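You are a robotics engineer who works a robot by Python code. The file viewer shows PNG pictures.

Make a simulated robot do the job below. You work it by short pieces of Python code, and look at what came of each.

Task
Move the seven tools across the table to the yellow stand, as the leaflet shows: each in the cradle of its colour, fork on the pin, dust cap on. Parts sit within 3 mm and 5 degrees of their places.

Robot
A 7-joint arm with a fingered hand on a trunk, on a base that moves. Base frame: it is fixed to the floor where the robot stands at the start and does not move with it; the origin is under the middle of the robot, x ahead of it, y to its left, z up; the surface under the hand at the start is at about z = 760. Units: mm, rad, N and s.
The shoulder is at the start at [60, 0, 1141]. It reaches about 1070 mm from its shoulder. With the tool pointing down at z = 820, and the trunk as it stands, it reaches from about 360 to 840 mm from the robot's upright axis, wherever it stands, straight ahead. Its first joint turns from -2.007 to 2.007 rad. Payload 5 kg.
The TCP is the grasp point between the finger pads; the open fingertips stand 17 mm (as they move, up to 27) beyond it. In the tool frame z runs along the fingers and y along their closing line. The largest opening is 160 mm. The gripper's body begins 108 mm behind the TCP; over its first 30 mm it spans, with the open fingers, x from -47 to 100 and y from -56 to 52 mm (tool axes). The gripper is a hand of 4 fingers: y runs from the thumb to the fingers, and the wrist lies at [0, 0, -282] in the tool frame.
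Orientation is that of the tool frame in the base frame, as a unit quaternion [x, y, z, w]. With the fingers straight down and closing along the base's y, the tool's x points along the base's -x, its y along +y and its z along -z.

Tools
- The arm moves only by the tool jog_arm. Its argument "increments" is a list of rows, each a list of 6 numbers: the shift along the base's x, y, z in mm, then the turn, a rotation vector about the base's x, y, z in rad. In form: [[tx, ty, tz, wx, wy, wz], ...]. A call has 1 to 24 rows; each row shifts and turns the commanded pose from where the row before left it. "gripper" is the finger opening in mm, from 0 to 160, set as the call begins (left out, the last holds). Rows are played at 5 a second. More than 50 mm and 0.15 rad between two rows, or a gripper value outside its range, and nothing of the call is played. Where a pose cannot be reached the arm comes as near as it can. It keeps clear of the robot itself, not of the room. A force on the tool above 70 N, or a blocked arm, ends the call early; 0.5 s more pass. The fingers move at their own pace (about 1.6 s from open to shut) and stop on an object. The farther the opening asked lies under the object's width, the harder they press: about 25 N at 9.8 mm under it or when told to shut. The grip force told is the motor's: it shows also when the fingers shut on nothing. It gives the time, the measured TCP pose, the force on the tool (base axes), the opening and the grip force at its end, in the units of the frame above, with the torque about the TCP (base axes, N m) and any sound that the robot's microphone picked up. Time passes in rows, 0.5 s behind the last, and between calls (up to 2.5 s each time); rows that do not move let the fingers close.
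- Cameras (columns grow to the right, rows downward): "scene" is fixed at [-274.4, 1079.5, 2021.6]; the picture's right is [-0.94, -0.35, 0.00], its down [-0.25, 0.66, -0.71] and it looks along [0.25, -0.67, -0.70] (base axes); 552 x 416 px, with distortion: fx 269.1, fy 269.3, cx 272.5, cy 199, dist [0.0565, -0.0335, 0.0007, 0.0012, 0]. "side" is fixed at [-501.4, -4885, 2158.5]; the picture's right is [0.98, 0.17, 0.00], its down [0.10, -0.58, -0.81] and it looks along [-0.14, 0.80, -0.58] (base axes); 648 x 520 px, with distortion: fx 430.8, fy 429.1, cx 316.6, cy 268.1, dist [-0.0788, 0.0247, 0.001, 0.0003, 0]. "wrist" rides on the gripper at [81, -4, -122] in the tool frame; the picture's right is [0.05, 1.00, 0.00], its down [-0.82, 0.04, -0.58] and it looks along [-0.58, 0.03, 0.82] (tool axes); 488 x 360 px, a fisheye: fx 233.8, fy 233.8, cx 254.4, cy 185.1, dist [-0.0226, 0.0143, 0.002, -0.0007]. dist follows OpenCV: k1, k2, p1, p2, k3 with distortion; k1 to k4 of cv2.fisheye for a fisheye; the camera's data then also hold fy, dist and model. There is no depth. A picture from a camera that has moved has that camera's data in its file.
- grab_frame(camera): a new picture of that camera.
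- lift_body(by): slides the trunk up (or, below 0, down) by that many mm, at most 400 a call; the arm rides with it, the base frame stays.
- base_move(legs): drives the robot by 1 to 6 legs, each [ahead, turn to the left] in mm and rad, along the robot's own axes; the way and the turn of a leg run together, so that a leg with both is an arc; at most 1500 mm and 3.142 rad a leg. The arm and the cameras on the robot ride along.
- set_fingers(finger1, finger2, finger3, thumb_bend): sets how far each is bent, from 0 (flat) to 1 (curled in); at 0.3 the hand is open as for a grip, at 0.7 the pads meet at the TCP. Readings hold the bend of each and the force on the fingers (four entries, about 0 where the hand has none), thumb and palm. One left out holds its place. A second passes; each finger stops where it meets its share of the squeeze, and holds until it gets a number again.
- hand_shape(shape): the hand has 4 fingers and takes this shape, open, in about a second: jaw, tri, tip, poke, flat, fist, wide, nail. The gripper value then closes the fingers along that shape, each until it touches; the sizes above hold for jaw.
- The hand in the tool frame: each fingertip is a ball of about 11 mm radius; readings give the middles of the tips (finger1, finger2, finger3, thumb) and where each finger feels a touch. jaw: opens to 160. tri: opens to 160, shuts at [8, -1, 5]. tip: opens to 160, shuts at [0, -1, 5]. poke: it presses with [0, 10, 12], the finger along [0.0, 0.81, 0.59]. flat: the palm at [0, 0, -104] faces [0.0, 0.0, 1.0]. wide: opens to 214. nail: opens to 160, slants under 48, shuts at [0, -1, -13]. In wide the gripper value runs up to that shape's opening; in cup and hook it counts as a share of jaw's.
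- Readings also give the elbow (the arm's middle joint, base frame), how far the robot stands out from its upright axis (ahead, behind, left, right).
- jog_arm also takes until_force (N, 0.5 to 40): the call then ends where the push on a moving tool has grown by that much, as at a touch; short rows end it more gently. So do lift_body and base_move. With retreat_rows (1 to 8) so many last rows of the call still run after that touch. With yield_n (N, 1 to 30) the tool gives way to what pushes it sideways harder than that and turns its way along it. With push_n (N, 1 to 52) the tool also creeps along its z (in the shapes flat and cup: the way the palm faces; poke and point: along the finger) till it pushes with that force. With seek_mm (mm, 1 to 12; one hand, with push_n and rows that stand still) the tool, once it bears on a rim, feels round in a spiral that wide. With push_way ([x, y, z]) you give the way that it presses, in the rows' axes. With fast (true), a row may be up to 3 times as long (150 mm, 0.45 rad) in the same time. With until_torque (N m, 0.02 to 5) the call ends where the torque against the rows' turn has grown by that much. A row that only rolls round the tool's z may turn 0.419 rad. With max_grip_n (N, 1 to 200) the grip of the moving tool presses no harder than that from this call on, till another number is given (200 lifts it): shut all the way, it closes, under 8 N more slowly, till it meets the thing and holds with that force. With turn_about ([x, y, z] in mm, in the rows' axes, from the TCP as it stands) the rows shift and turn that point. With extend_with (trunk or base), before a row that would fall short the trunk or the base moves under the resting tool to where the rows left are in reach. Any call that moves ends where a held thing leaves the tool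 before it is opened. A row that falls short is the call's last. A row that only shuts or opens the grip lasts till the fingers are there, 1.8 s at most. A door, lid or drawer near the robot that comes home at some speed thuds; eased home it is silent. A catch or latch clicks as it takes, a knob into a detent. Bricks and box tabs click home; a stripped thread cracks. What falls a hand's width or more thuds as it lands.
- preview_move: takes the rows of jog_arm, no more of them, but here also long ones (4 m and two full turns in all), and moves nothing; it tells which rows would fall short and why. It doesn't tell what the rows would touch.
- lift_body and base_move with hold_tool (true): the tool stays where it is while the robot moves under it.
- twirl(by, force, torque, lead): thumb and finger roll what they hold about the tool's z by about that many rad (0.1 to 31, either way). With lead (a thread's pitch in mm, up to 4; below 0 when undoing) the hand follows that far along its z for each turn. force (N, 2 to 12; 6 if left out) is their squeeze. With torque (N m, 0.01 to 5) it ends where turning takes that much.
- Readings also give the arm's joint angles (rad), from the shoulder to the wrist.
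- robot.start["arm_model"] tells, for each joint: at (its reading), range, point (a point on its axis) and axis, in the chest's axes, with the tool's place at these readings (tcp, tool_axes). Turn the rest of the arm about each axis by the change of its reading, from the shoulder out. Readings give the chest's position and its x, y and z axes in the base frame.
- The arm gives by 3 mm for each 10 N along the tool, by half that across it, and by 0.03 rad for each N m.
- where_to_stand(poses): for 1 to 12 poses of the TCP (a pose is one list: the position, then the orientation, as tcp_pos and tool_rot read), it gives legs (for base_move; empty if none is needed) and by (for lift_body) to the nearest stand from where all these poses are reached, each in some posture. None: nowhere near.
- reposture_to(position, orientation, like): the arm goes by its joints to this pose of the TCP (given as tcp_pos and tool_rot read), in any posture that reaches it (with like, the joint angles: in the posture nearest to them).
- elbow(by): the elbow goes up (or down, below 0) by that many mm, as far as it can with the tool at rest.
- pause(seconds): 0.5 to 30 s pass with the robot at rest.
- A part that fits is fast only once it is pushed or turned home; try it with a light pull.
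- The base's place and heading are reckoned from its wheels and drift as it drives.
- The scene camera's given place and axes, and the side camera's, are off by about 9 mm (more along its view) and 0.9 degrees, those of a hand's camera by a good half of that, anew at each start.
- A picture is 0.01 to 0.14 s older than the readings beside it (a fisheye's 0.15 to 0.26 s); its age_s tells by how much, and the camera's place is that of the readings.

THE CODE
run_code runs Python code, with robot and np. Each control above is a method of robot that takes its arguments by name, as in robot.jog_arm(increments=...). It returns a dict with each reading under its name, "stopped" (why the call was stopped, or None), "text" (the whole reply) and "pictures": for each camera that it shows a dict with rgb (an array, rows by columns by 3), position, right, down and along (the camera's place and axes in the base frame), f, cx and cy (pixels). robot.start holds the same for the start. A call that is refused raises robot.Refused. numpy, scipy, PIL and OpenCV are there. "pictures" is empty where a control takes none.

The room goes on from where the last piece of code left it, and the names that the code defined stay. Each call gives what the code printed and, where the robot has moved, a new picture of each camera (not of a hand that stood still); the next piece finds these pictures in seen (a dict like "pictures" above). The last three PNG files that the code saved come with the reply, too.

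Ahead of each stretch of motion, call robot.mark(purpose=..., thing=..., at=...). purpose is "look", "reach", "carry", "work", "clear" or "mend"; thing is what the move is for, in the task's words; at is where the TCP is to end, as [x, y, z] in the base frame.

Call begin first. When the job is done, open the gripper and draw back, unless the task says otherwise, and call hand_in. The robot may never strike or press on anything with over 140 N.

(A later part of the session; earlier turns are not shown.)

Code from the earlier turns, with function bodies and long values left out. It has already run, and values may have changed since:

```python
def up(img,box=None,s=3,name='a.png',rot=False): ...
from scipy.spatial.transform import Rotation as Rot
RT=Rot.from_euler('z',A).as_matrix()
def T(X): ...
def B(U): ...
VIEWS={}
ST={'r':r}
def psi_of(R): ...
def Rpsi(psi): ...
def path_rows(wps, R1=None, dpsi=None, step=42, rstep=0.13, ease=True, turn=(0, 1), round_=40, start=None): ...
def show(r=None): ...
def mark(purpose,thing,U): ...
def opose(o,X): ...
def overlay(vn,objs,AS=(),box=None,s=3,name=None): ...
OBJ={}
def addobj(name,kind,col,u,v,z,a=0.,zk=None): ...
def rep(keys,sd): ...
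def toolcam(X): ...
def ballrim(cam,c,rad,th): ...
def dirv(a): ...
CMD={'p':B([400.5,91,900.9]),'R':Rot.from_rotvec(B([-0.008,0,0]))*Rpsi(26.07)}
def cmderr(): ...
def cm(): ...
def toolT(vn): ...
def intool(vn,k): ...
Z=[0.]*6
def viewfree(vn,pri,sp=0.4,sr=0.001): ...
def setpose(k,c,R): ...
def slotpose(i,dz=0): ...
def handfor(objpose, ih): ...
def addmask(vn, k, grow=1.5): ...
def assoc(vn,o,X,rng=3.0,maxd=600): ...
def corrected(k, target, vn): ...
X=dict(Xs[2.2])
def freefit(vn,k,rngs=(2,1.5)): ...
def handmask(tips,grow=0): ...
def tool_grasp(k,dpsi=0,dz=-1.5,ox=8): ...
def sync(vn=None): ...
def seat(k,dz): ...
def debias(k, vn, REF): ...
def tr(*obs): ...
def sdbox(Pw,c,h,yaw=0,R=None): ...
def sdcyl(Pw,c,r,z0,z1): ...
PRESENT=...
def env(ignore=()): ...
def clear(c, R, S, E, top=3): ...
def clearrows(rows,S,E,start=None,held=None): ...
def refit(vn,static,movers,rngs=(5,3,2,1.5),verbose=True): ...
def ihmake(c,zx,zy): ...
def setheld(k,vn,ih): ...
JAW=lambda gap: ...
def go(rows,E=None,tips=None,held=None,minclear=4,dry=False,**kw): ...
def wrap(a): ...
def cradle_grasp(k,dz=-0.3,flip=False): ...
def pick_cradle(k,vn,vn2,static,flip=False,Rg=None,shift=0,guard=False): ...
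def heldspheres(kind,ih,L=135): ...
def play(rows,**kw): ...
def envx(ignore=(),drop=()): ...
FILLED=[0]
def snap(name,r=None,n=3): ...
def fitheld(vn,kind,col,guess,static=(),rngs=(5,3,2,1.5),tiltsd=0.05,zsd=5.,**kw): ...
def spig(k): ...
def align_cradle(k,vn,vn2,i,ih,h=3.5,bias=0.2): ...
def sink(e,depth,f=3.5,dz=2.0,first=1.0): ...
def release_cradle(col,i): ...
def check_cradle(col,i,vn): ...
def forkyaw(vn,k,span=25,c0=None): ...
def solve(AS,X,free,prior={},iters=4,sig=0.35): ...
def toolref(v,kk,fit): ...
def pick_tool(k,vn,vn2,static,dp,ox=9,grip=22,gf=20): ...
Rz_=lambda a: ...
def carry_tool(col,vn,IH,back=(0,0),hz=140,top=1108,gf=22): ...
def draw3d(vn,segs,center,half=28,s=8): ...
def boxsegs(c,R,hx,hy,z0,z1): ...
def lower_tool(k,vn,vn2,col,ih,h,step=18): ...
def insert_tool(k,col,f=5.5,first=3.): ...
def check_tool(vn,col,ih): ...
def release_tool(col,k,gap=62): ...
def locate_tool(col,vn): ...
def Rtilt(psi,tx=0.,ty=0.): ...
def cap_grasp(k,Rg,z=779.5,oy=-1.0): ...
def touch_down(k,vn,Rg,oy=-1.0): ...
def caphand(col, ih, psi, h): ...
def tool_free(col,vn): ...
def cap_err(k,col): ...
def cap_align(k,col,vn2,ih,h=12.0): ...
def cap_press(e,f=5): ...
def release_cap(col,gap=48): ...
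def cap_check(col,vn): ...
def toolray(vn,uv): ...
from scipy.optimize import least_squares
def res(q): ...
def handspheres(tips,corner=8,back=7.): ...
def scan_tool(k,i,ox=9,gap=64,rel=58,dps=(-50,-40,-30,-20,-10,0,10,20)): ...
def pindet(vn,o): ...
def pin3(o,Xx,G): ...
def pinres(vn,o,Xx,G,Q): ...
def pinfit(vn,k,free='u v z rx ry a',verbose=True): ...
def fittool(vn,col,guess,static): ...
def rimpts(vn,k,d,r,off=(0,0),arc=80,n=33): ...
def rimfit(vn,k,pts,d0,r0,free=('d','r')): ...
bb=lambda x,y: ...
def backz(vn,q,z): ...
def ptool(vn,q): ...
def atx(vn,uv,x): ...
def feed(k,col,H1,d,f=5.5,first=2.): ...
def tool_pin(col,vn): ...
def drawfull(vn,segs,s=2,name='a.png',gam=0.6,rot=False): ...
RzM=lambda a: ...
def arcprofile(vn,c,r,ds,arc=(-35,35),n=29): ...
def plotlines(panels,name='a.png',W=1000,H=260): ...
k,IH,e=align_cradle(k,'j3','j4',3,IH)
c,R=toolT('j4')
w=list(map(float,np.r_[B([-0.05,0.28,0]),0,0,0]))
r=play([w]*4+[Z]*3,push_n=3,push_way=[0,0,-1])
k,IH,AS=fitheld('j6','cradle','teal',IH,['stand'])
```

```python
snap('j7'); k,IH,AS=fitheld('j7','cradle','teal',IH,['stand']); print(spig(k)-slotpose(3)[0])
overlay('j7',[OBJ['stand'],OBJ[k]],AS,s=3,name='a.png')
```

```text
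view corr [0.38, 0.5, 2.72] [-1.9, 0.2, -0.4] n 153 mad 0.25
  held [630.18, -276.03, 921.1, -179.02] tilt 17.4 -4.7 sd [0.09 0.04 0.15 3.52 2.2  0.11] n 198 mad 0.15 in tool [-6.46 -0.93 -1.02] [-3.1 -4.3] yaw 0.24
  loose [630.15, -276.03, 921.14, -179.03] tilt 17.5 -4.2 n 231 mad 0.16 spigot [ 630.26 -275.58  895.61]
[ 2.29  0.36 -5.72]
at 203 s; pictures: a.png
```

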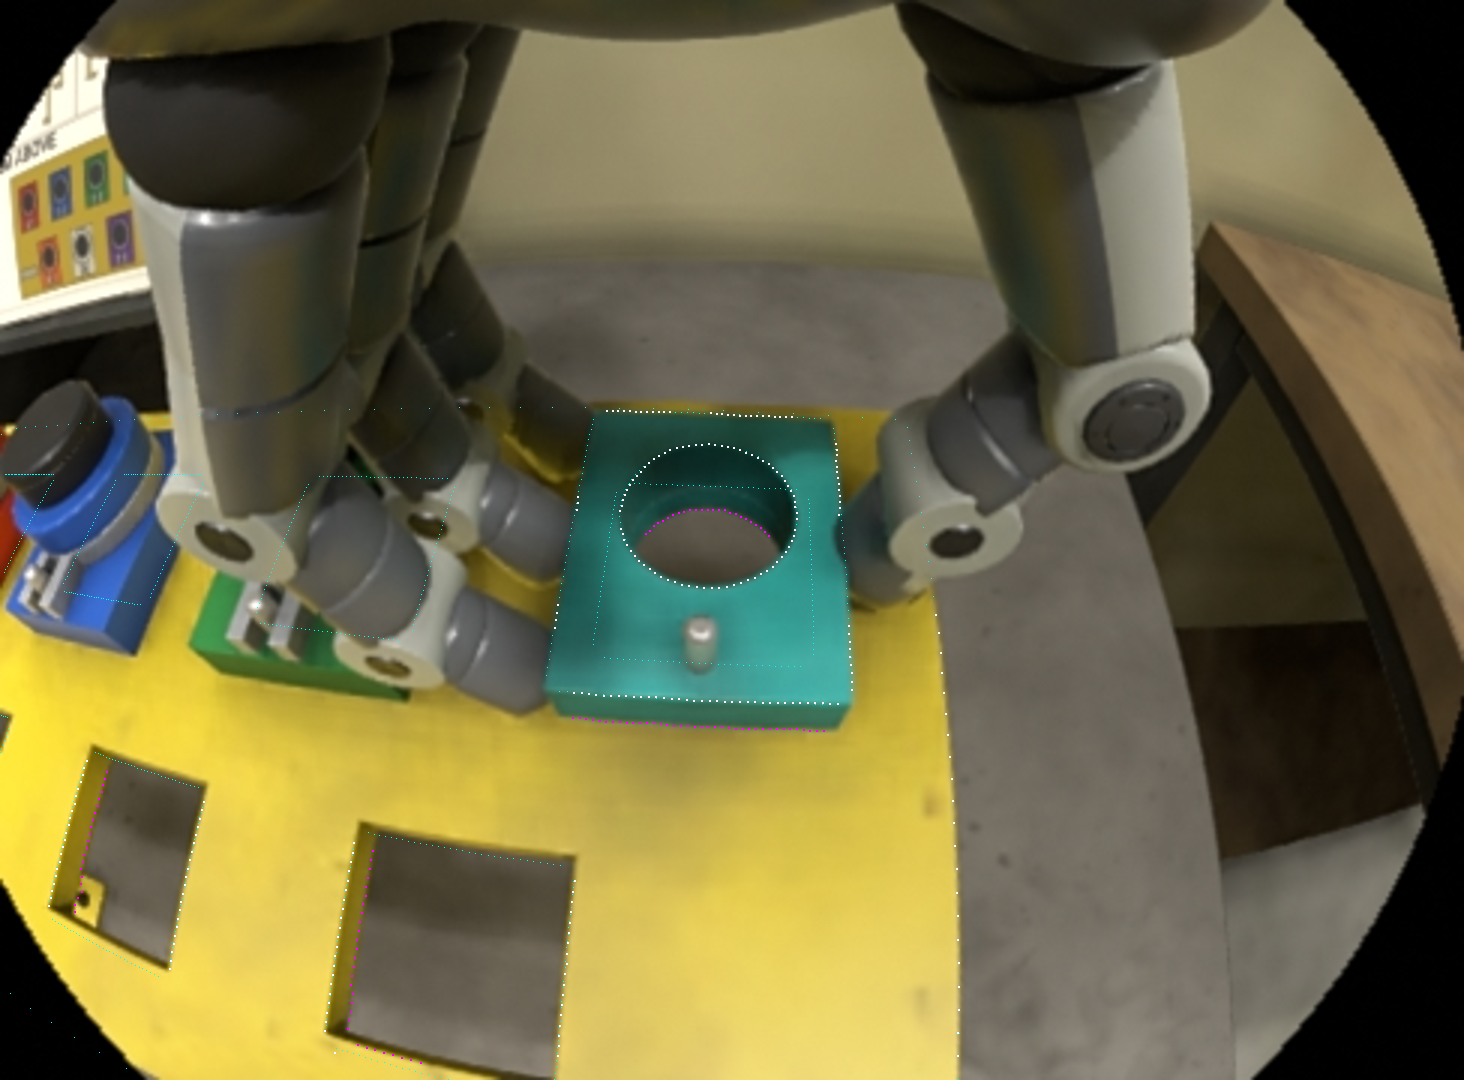

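```python
def release_cradle(col,i,gap=61,rise=1.8):
    sync(); mark('clear',col+' cradle',T(CMD['p'])+[0,0,70])
    r=play([[0,0,rise,0,0,0],Z,Z],gripper=gap); show(); print(r.get('touch'),r['finger forces'])
    FILLED.append(i); c,R=slotpose(i,X['cT'])
    o=addobj('s_'+col,'cradle',col,c[0],c[1],c[2],180+X['stand.a']); PRESENT.add('s_'+col)
release_cradle('teal',3)
snap('j8'); AS=check_cradle('teal',3,'j8'); print([round(X['j8.'+s],2) for s in 'xyz'])
overlay('j8',[OBJ['stand'],OBJ['s_teal']],AS,s=3,name='a.png')
scan_tool('t_teal',3)
```

```text
t 203.8 stop None T [ 622.7 -276.1  921.2] psi 1.13 zdir [ 7. 15.] F [-0.6 -0.4  0.7] M [-0.01  0.01  0.03] gap 59.9 gf 0.0
    ['mean force: [-0.03, 0.14, -0.11]', "joints allow a turn about the tool's z of: [6.283, -0.524]"]
None [0.1, 0.1, 0.1, 0.0, 0.0, 0.1]
  seated? [ 0.22 -0.03  0.26] tilt -5.9 1.0 yaw -0.14 n 208 mad 0.13
  flat fit [ 0.37 -0.03  0.  ] yaw -0.08 mad 0.16
[np.float64(-1.07), np.float64(0.15), np.float64(0.44)]
-50 -59 [(23.5, 't_white', 'f1')] [(16.3, 's_green', 'f1')]
-40 -49 [(15.0, 't_white', 'f1')] [(9.7, 'st_green', 'f1')]
-30 -39 [(7.6, 't_white', 'f1')] [(4.9, 'st_green', 'f1')]
-20 -29 [(2.5, 't_white', 'f1')] [(2.1, 'st_green', 'f1')]
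-10 -19 [(1.0, 't_white', 'f1')] [(4.1, 'st_green', 'f1')]
0 -9 [(3.0, 't_white', 'f1')] [(7.0, 'st_green', 'f2')]
10 1 [(4.6, 't_white', 'f2')] [(4.9, 'st_green', 'f2')]
20 11 [(3.2, 't_white', 'f2')] [(1.4, 'st_green', 'f3')]
at 204 s; pictures: scene, wrist, side, a.png
```

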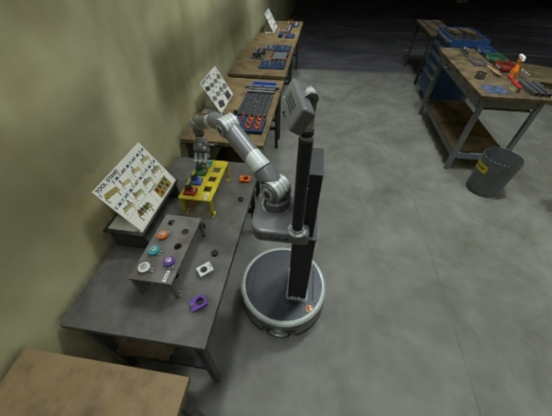

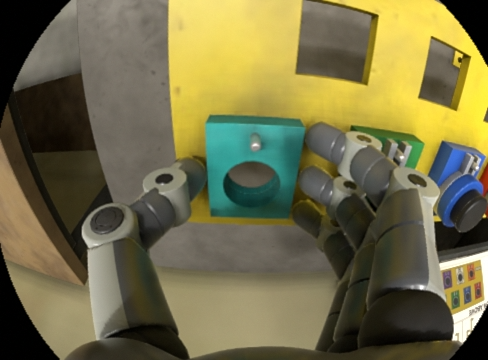

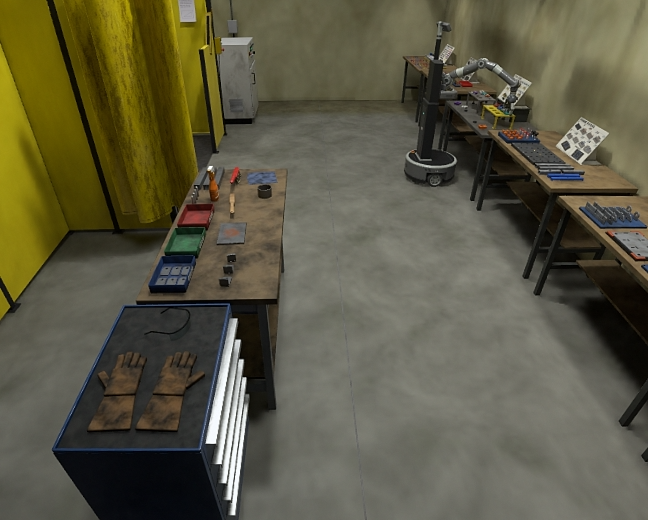

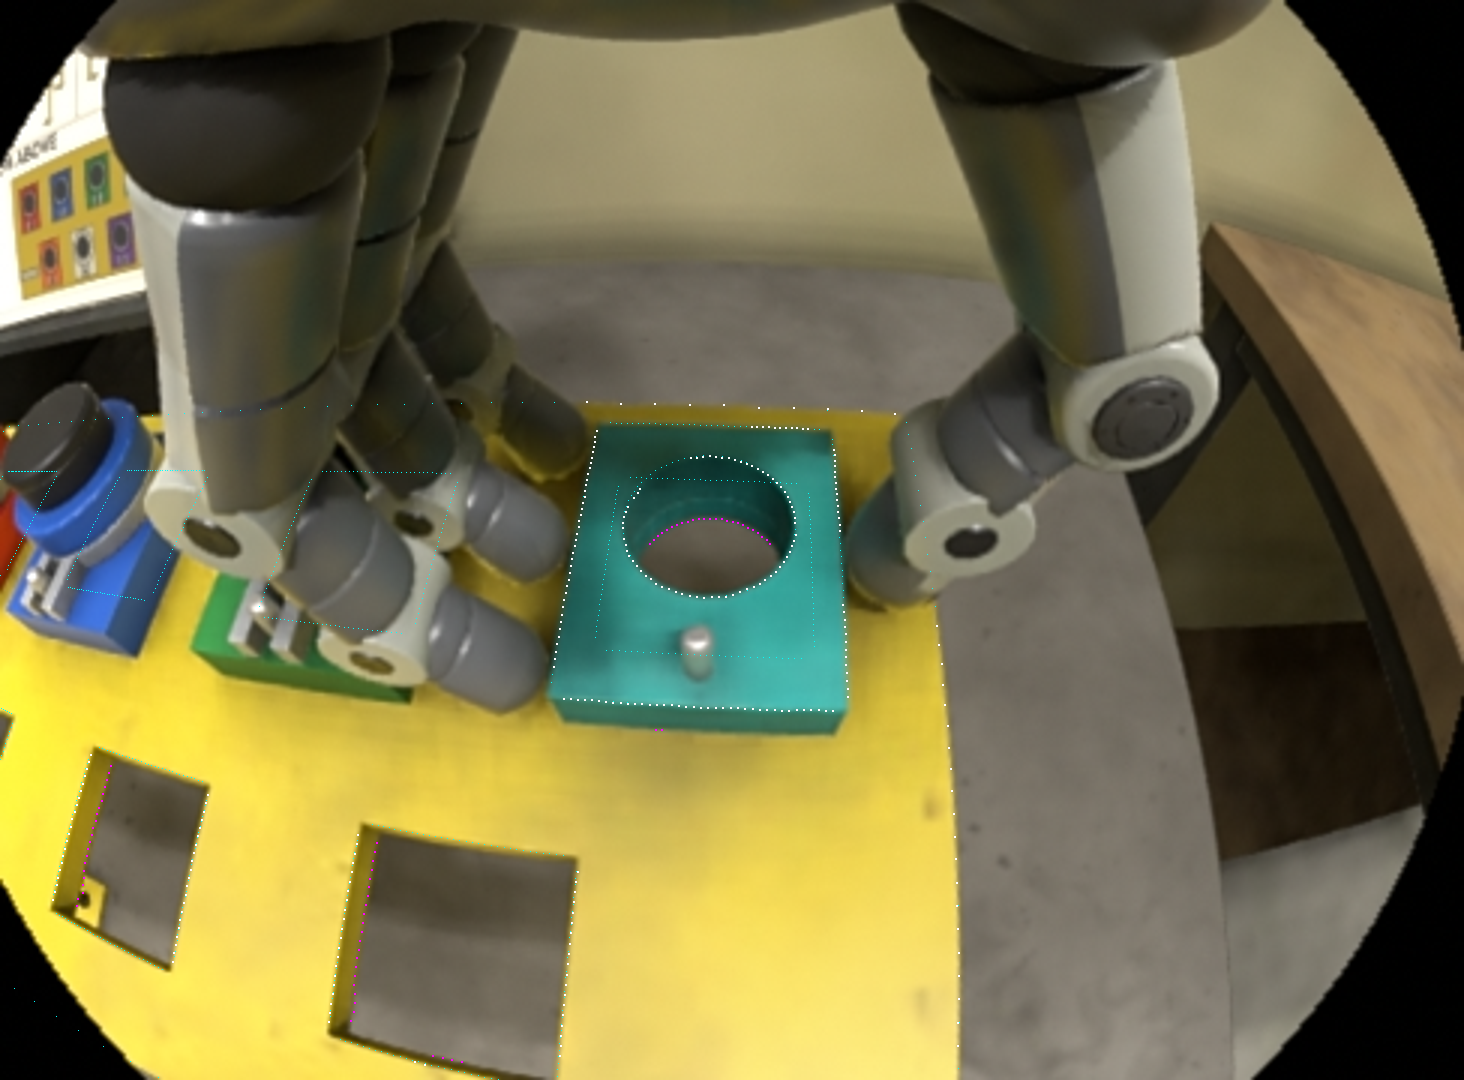

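```python
def pick_tool(k,vn,vn2,static,dp,ox=9,grip=22,gf=20,gap=66):
    sync(vn); g,psi=tool_grasp(k,dp,-0.5,ox)
    rows=path_rows([g+[0,0,18],g],Rpsi(psi),start=cm(),step=12,turn=(0,0.5),round_=6)
    r=play(rows+[Z],gripper=gap);show();cmderr()
    if r['stopped']: raise RuntimeError('stopped')
    snap(vn2); old=opose(OBJ[k],X)[0]; refit(vn2,static,[k],rngs=(3,2,1.5)); ih=intool(vn2,k)
    if np.linalg.norm(opose(OBJ[k],X)[0]-old)>2.5 or abs(ih[0][1])>3 or abs(ih[0][2])>3 or abs(ih[0][0]-ox)>3: raise RuntimeError('not where expected')
    r=play([Z],gripper=grip,max_grip_n=gf);show();print(r['fingertips'],r['finger forces'])
    v=vn2+'g'; snap(v); kk,fit,AS=fittool(v,OBJ[k]['col'],ih,static)
    PRESENT.discard(k); return kk,fit,AS
def to_tool(col,vn,dp,vn2,static,top=995):
    sync(vn); g0=T(CMD['p']); g,psi=tool_grasp('t_'+col,dp,-0.5,9); h=g+[0,0,36]
    up_=[[0,0,6,0,0,0],[0,0,14,0,0,0],[0,0,24,0,0,0]]; st=(CMD['p']+[0,0,44],CMD['R']); g1=T(st[0])
    d=(h-g1)[:2]; d/=np.linalg.norm(d)
    rows=up_+path_rows([[g1[0],g1[1],top],[h[0]-d[0]*30,h[1]-d[1]*30,top],h],Rpsi(psi),start=st,turn=(0.05,0.9),round_=[25,25],step=49)+[Z,Z]
    cl=clearrows(rows[3:],handspheres(JAW(64)),env(),start=st); print(cl); assert cl[0]>8
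    mark('reach',col+' tool',g)
    r=go(rows[:24] if len(rows)==25 else rows)
    snap(vn2); return refit(vn2,static,['t_'+col])
dp=-40
AS=to_tool('teal','j8',dp,'k1',['t_white','t_purple'])
```

```text
(23.1, 'st_green', 'f2', 0)
plan 22 rows; every row is in reach ; clear (99,)
t 208.4 stop None T [628.5 443.4 973.3] psi -49.06 zdir [ 8. -2.] F [-0.2  0.1  0.5] M [0.04 0.01 0.05] gap 61.4 gf 0.1
    ['mean force: [0.17, 0.64, -0.3]', "joints allow a turn about the tool's z of: [5.061, -2.618]"]
   meas-cmd [ 1.75 -0.6   0.79] [-2.3 -7.9 -4. ]
  view corr [-0.22, -1.21, 0.72] [-0.6, 1.5, 4.7] n 313 mad 0.35
   t_teal [620.15, 449.94, 171.46] moved [-0.31 -0.5 ] n 150 in tool [ 8.82 -2.63 36.41]
at 208 s; pictures: scene, wrist, side
```

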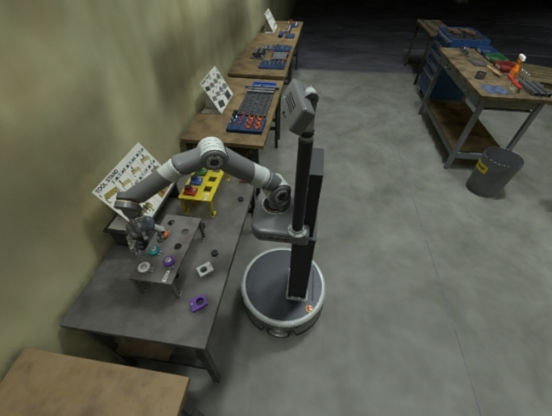

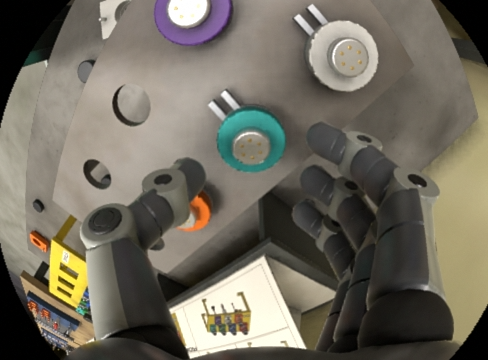

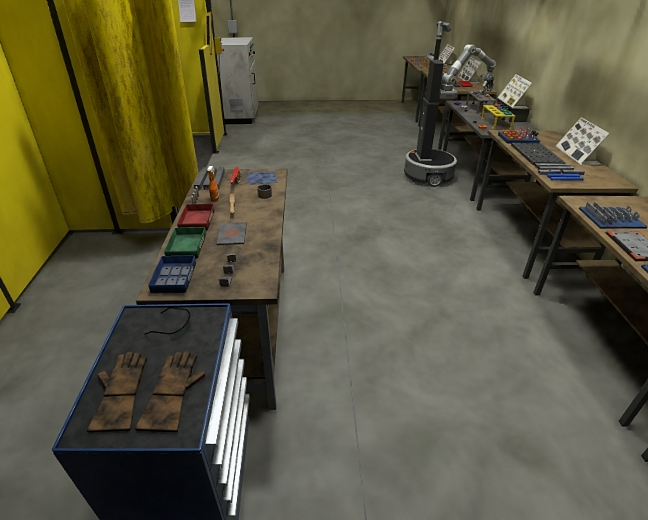

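```python
k,IH,AS=pick_tool('t_teal','k1','k2',['t_white','t_purple'],dp)
up(VIEWS['k2g']['rgb'],(170,80,340,240),5,'z.png',True)
```

```text
t 209.7 stop None T [627.8 443.  935. ] psi -48.70 zdir [-2.  1.] F [-0.8 -1.1 -0.2] M [-0.03 -0.01 -0.01] gap 65.6 gf 0.0
    ["joints allow a turn about the tool's z of: [5.061, -2.793]"]
   meas-cmd [ 1.35 -0.5  -1.51] [ 1.   1.7 -2.7]
  view corr [-1.14, -1.52, -0.03] [-2.7, 0.9, -0.1] n 289 mad 0.48
   t_teal [620.24, 450.33, 171.08] moved [0.09 0.39] n 159 in tool [10.14  0.43 -2.2 ]
t 211.0 stop None T [627.5 442.7 935. ] psi -48.70 zdir [2. 3.] F [-1.  -1.3  0.1] M [ 0.01 -0.07 -0.01] gap 41.0 gf 20.1
    ['mean force: [-0.29, -0.64, 0.29]', 'touch: [[26.0, 22.6, 6.3], [1.6, 26.0, 7.1], -, [2.7, -23.5, 4.2]]', "joints allow a turn about the tool's z of: [5.061, -2.793]"]
[[30.0, 29.7, 6.2], [-0.1, 34.1, 6.8], [-29.7, 24.5, 5.1], [-0.1, -32.4, 4.0]] [4.3, 7.1, 0.2, 0.1, 12.2, 0.0]
  view corr [-1.82, -1.85, -0.43] [0.9, -0.5, -2.0] n 151 mad 0.33
  held [620.61, 450.37, 935.6, 171.1] tilt 1.2 -9.9 sd [0.1  0.1  0.22 5.09 5.84 1.5 ] n 109 mad 0.39 in tool [ 9.86  1.3  -1.07] [ 9.2 -6. ] yaw -39.80
  pinfit [620.59 450.6  935.93] a 171.46 tilt -3.9 2.2 sd [0.11 0.11 0.22 0.   0.   0.19] n 96 mad 0.18 pins 6 rms 0.11 in tool [10.05  1.45 -1.39] [5.1 6.4] yaw -40.16
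at 211 s; pictures: scene, wrist, side, z.png
```

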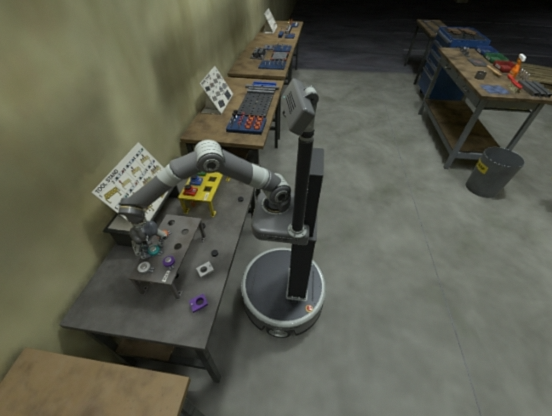

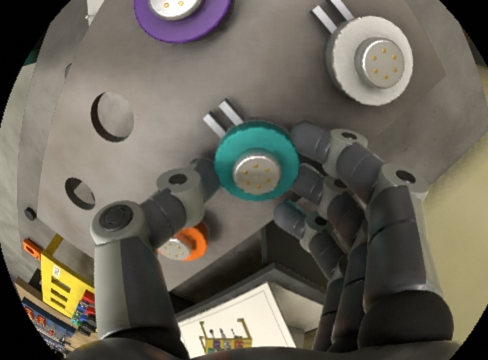

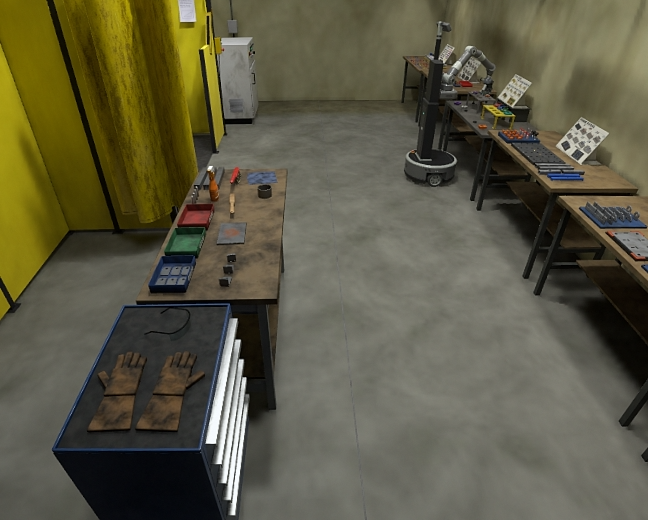

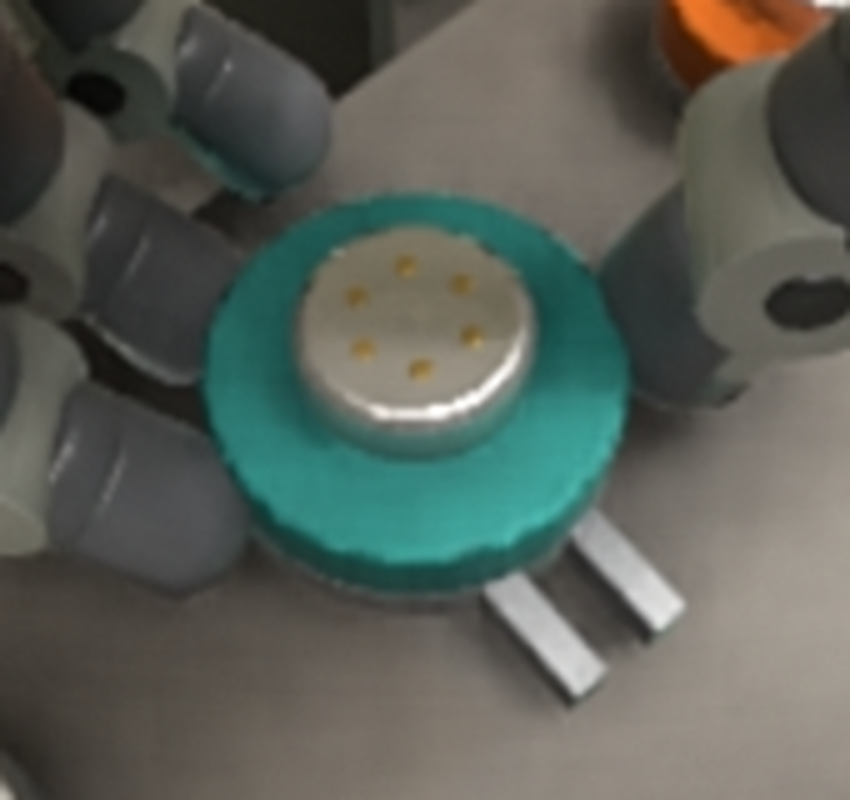

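```python
def carry_tool(col,vn,IH,hz=140,top=1103,gf=22,via=None):
    sync(vn); g=T(CMD['p'])
    hp,hR=handfor(seat('s_'+col,20+hz),IH); print(hp,psi_of(hR))
    up_=[[0,0,z,0,0,0] for z in(6.,15.,27.,38.,42.)]
    st=(CMD['p']+[0,0,128],CMD['R']); g=T(st[0])
    rows=up_+path_rows([[g[0],g[1],top]]+(via or [])+[[hp[0],hp[1],top],hp],hR,start=st,turn=(0.1,0.85),round_=[20]+[80]*len(via or [])+[18],step=49)+[Z,Z]
    E=env(); cl=clearrows(rows[5:],handspheres(ST['r']['fingertips']),E,start=st,held=heldspheres('tool',IH,135)); print('clear after the lift',cl,len(rows)); assert cl[0]>7
    mark('carry',col+' tool',hp-[0,0,hz])
    r=go(rows[:24] if len(rows)==25 else rows,max_grip_n=gf); print(r['fingertips'],r['finger forces']); return r
r=carry_tool('teal','k2g',IH)
snap('k3'); k,ih,AS=fittool('k3','teal',IH,['stand']); c,R=opose(OBJ[k],X); print(c-seat('s_teal',20)[0], wrap(X[k+'.a']-X['s_teal.a']))
up(VIEWS['k3']['rgb'],(210,55,300,145),10,'b.png',True)
```

```text
[ 635.17 -283.49 1075.57] -39.63395977243296
clear after the lift (18.4, 'st_red', 'held', 10) 25
plan 24 rows; every row is in reach ; clear (99,)
t 216.2 stop None T [ 633.9 -285.2 1074.6] psi -39.74 zdir [0. 0.] F [ 0.1 -0.2 -4.3] M [-0.05 -0.05  0.04] gap 38.9 gf 21.7
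    ['touch: [[26.5, 23.5, 5.9], [1.8, 26.1, 7.1], -, [3.2, -22.5, 3.6]]', "joints allow a turn about the tool's z of: [6.109, -0.873]"]
   meas-cmd [-1.3  -1.71 -0.97] [-8.2  0.2 -1.8]
[[30.0, 29.7, 6.2], [-0.2, 34.6, 6.8], [-29.3, 19.0, 3.7], [-0.4, -30.7, 3.2]] [8.4, 10.6, 0.0, 0.0, 17.9, 0.0]
  view corr [-0.02, 1.31, 0.45] [-0.6, 0.7, 2.0] n 98 mad 0.19
  held [627.03, -275.77, 1077.1, -179.61] tilt -31.5 -3.4 sd [0.13 0.09 0.24 5.24 6.1  1.5 ] n 98 mad 0.34 in tool [10.26  2.72 -1.22] [22.1 20.4] yaw -40.07
  pinfit [ 626.8  -275.45 1077.79] a -179.31 tilt -25.6 2.5 sd [0.12 0.09 0.23 0.   0.   0.19] n 83 mad 0.17 pins 6 rms 0.08 in tool [10.64  2.82 -1.91] [13.8 19.6] yaw -40.37
[ -1.55   0.53 140.77] 0.16971201920625845
at 216 s; pictures: scene, wrist, side, b.png
```

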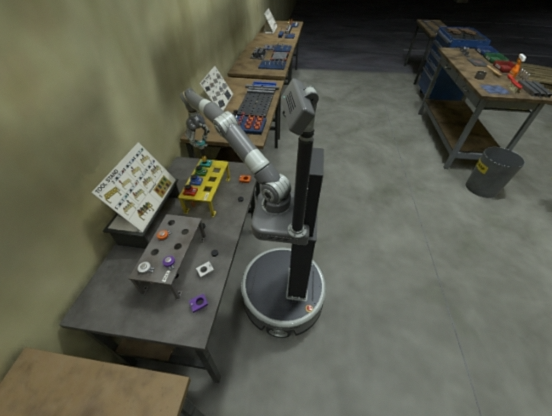

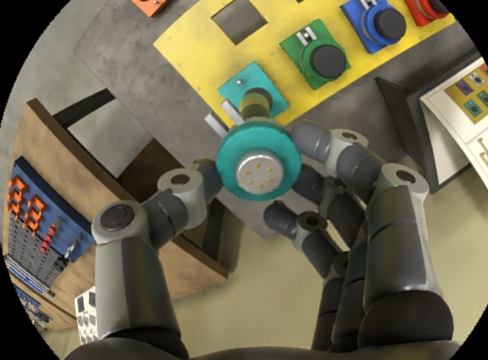

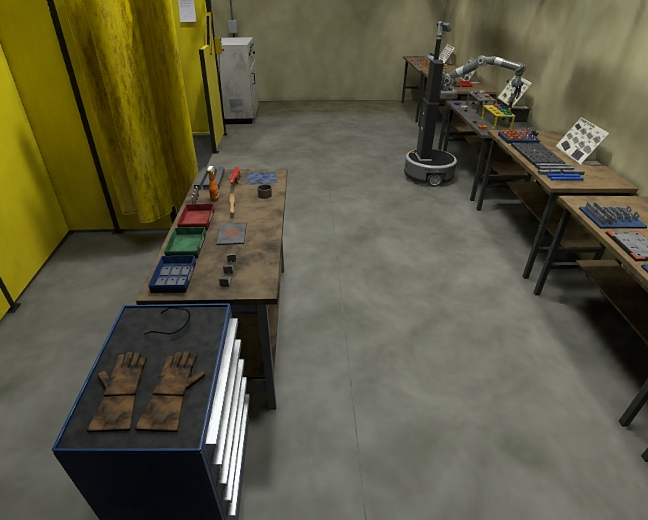

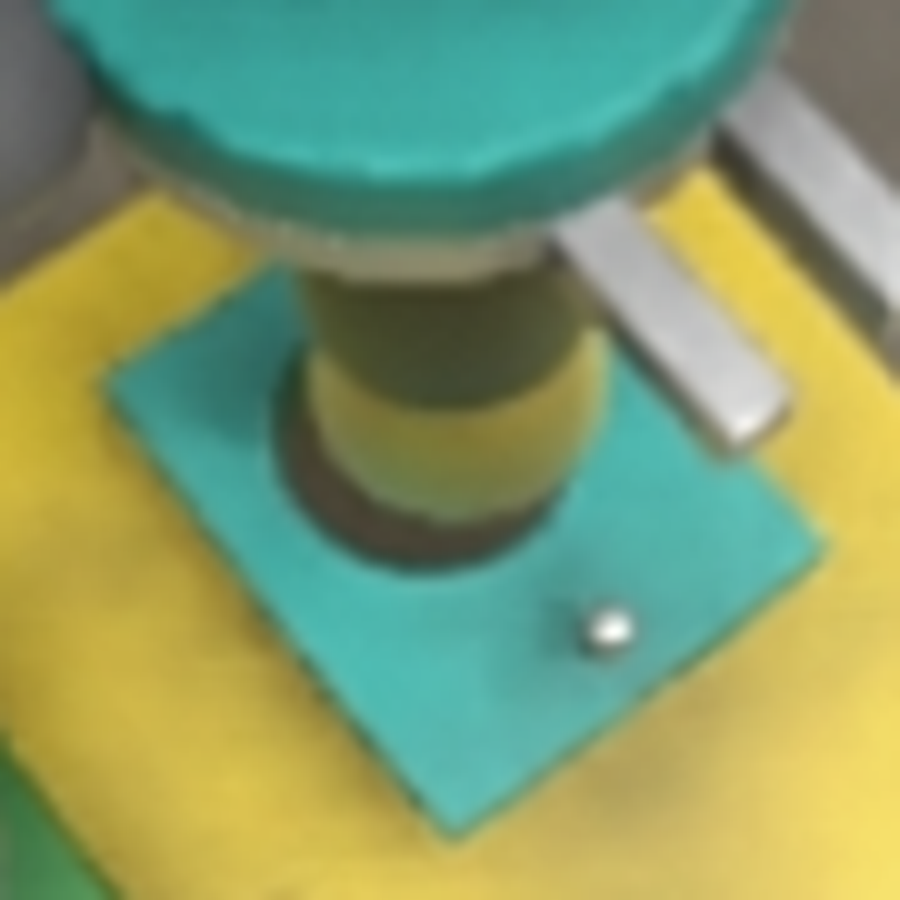

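```python
bot=[bb(*q) for q in[(312,410),(335,462),(390,506),(455,522),(520,505),(572,462),(600,410)]]
print(rimfit('k3',k,bot,125,15,('d','r','y')))
top=[bb(*q) for q in[(325,345),(365,392),(445,412),(520,395),(575,350)]]
print(rimfit('k3',k,top,95,13,('d','r','y')))
hole=[bb(*q) for q in[(272,430),(288,495),(345,555),(425,577),(510,555),(560,505)]]
Pz=np.array([backz('k3',q,917.02) for q in hole]); s=least_squares(lambda x:np.linalg.norm(Pz[:,:2]-x[:2],axis=1)-19,[627,-276]); print(s.x,seat('s_teal',0)[0])
```

```text
({'d': np.float64(141.27), 'r': np.float64(16.79), 'y': np.float64(0.22)}, np.float64(0.18))
({'d': np.float64(100.07), 'r': np.float64(14.32), 'y': np.float64(-0.19)}, np.float64(0.3))
[ 627.98 -275.7 ] [ 628.35 -275.98  917.02]
at 216 s; pictures: none, as the robot has not moved
```

```python
k,ih,AS=lower_tool(k,'k3','k4','teal',ih,129,step=6)
c,R=opose(OBJ[k],X); print('bottom',c-R[:,2]*141-seat('s_teal',0)[0])
up(VIEWS['k4']['rgb'],(210,55,300,145),10,'b.png',True)
```

```text
t 217.5 stop None T [ 637.2 -285.5 1064.5] psi -39.86 zdir [ 5. 33.] F [-0.2 -0.2 -3.9] M [-0.03 -0.06 -0.02] gap 38.9 gf 21.9
    ['mean force: [0.23, -0.06, -3.8]', 'touch: [[26.2, 22.8, 5.2], [1.3, 26.5, 6.9], -, [2.1, -22.3, 3.9]]', "joints allow a turn about the tool's z of: [6.109, -0.873]"]
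[8.4, 10.6, 0.1, 0.1, 18.0, 0.0]
  view corr [-0.99, 1.08, 0.25] [-0.8, 1.5, 1.6] n 99 mad 0.20
  held [629.92, -274.41, 1066.49, -179.3] tilt 1.4 -1.4 sd [0.13 0.09 0.24 5.23 5.98 1.5 ] n 94 mad 0.31 in tool [10.44  2.83 -1.47] [18.4 24. ] yaw -40.39
  pinfit [ 629.79 -274.35 1066.8 ] a -179.42 tilt 5.3 0.6 sd [0.13 0.09 0.23 0.   0.01 0.2 ] n 80 mad 0.21 pins 6 rms 0.07 in tool [10.59  2.81 -1.78] [14.3 22.3] yaw -40.26
  error top [  1.44   1.63 129.78] at -60 [1.4  1.95] yaw 0.05
bottom [1.35 2.38 8.78]
at 218 s; pictures: scene, wrist, side, b.png
```

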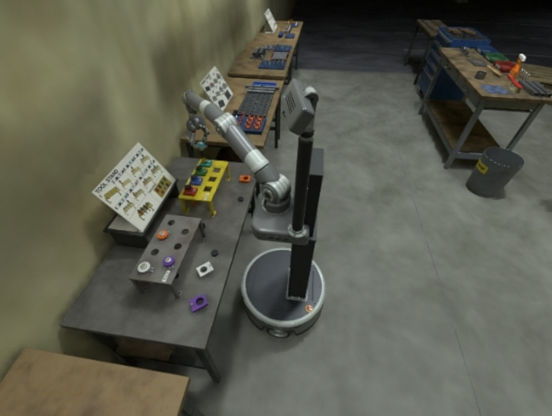

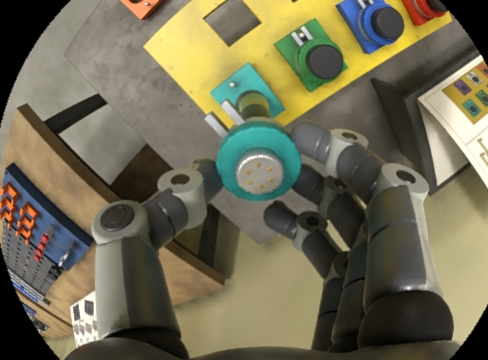

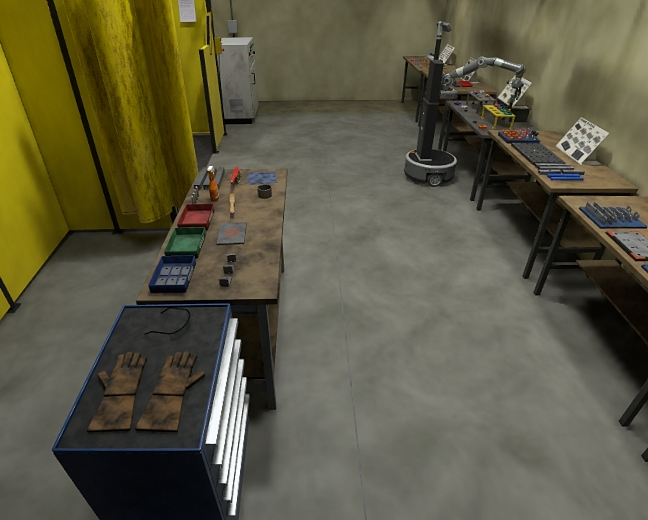

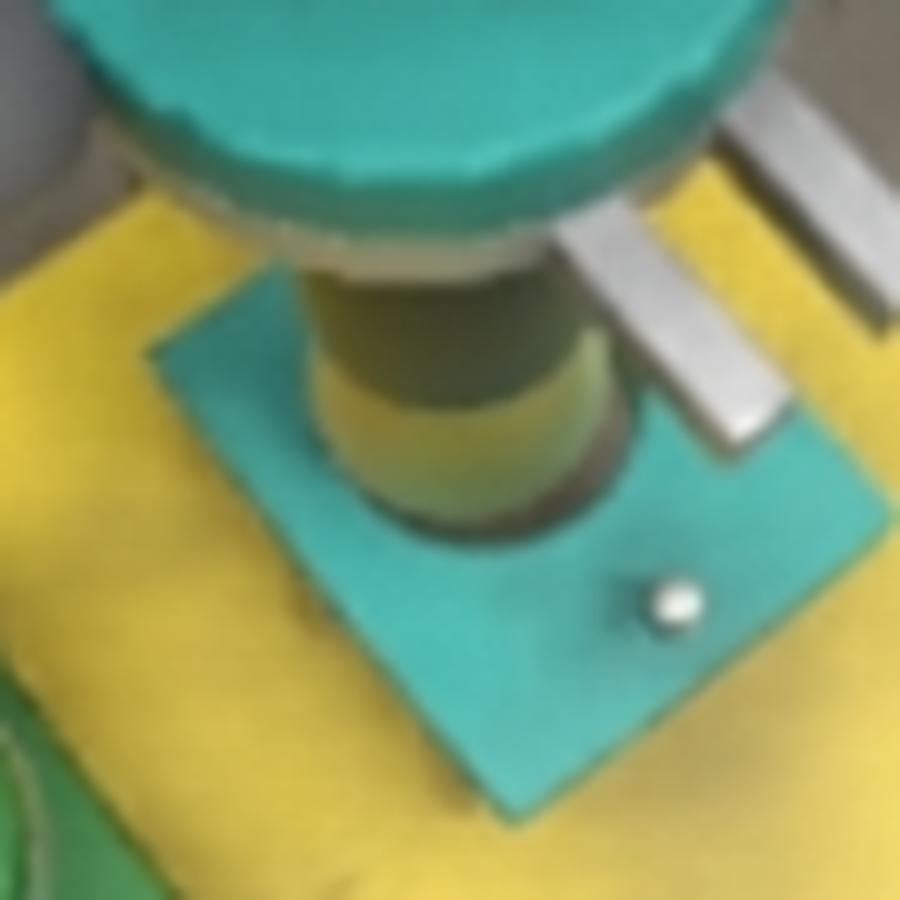

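```python
def feed(k,col,H1,d,f=5.5,first=2.,gain=0.9):
    c,R=opose(OBJ[k],X); s=seat('s_'+col,0)[0]; H=c[2]-s[2]; e=(c-(d/R[2,2])*R[:,2]-s)[:2]*gain
    n=int(np.ceil((H-first-H1)/5))
    rows=[list(map(float,np.r_[B([-e[0],-e[1],-first]),0,0,0]))]+[[0,0,-float((H-first-H1)/n),0,0,0]]*n+[Z]
    r=play(rows,until_force=f); show(); print(r['finger forces']); return r
r=feed(k,'teal',68,135)
k,ih,e=check_tool('k5','teal',ih)
```

```text
t 222.0 stop None T [ 635.5 -288.1  984.2] psi -39.86 zdir [ 5. 33.] F [ 0.2 -0.2 -3.1] M [-0.05 -0.05  0.01] gap 37.9 gf 22.5
    ['touch: [[25.9, 22.9, 5.7], [1.4, 25.4, 7.0], -, [2.5, -22.0, 4.1]]', "joints allow a turn about the tool's z of: [6.109, -1.047]"]
[8.4, 9.8, 0.0, 0.1, 17.5, 0.0]
  view corr [-1.83, -0.02, -0.79] [0.1, 0.7, 0.6] n 75 mad 0.06
  held [628.0, -277.89, 983.49, -179.34] tilt 4.2 -21.8 sd [0.13 0.09 0.24 5.45 6.15 1.5 ] n 95 mad 0.30 in tool [10.2   2.57 -0.68] [33.4  9.7] yaw -40.38
  pinfit [ 627.68 -277.56  984.3 ] a -179.22 tilt 9.6 -14.9 sd [0.13 0.09 0.24 0.   0.01 0.2 ] n 79 mad 0.19 pins 6 rms 0.10 in tool [10.68  2.65 -1.48] [24.6 10. ] yaw -40.48
  error [-0.67 -1.59 47.28] yaw 0.26
at 222 s; pictures: scene, wrist, side, z.png
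```

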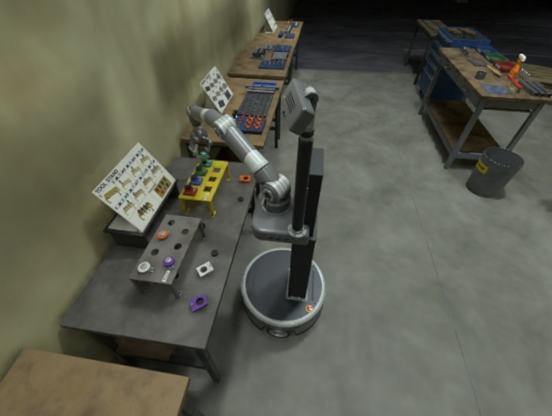

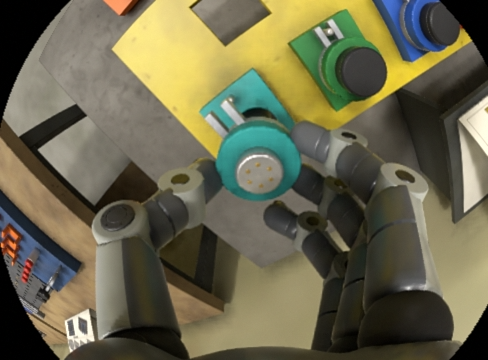

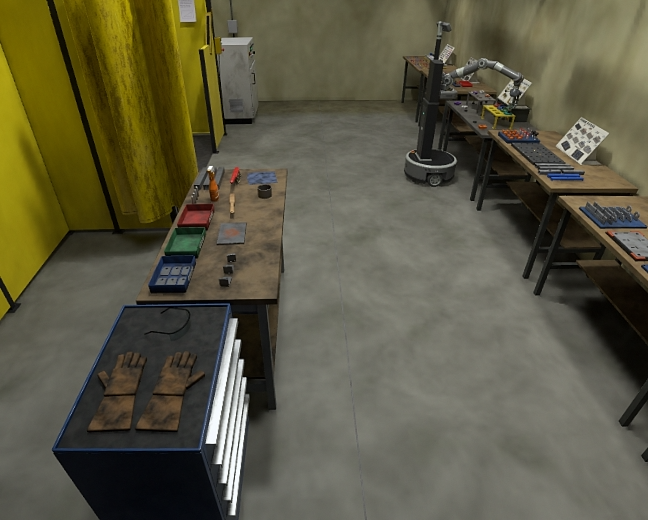

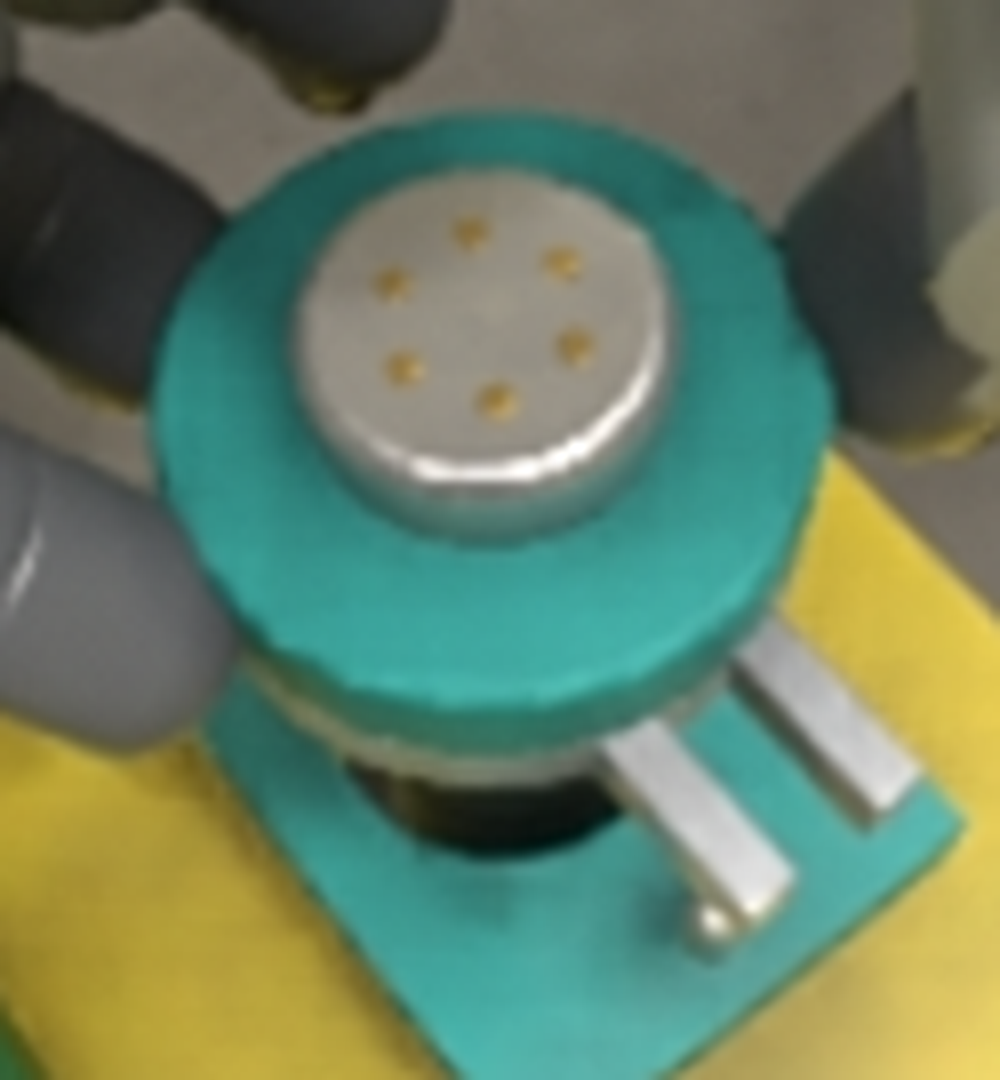

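```python
r=insert_tool(k,'teal')
k,ih,e=check_tool('k6','teal',ih)
```

```text
t 224.7 stop None T [ 636.9 -286.4  935.8] psi -39.86 zdir [ 5. 33.] F [ 0.   0.  -2.9] M [-0.05  0.01  0.  ] gap 37.9 gf 22.1
    ['touch: [[25.8, 22.8, 6.2], [1.9, 25.5, 6.4], -, [3.5, -21.4, 3.6]]', "joints allow a turn about the tool's z of: [6.109, -1.047]"]
[8.7, 9.9, 0.0, 0.1, 17.4, 0.0]
  view corr [-1.85, -0.51, 0.38] [-0.4, -0.5, -0.3] n 75 mad 0.07
  held [627.89, -275.97, 935.99, -179.32] tilt -10.9 0.6 sd [0.13 0.09 0.24 5.76 7.24 1.5 ] n 89 mad 0.27 in tool [10.21  2.59 -0.63] [24.6 35.9] yaw -40.39
  pinfit [ 627.67 -275.83  936.58] a -179.64 tilt 0.4 2.0 sd [0.13 0.09 0.24 0.   0.01 0.2 ] n 76 mad 0.15 pins 6 rms 0.10 in tool [10.49  2.57 -1.21] [16.3 28.1] yaw -40.06
  error [-0.68  0.15 -0.45] yaw -0.17
at 225 s; pictures: scene, wrist, side, z.png
```

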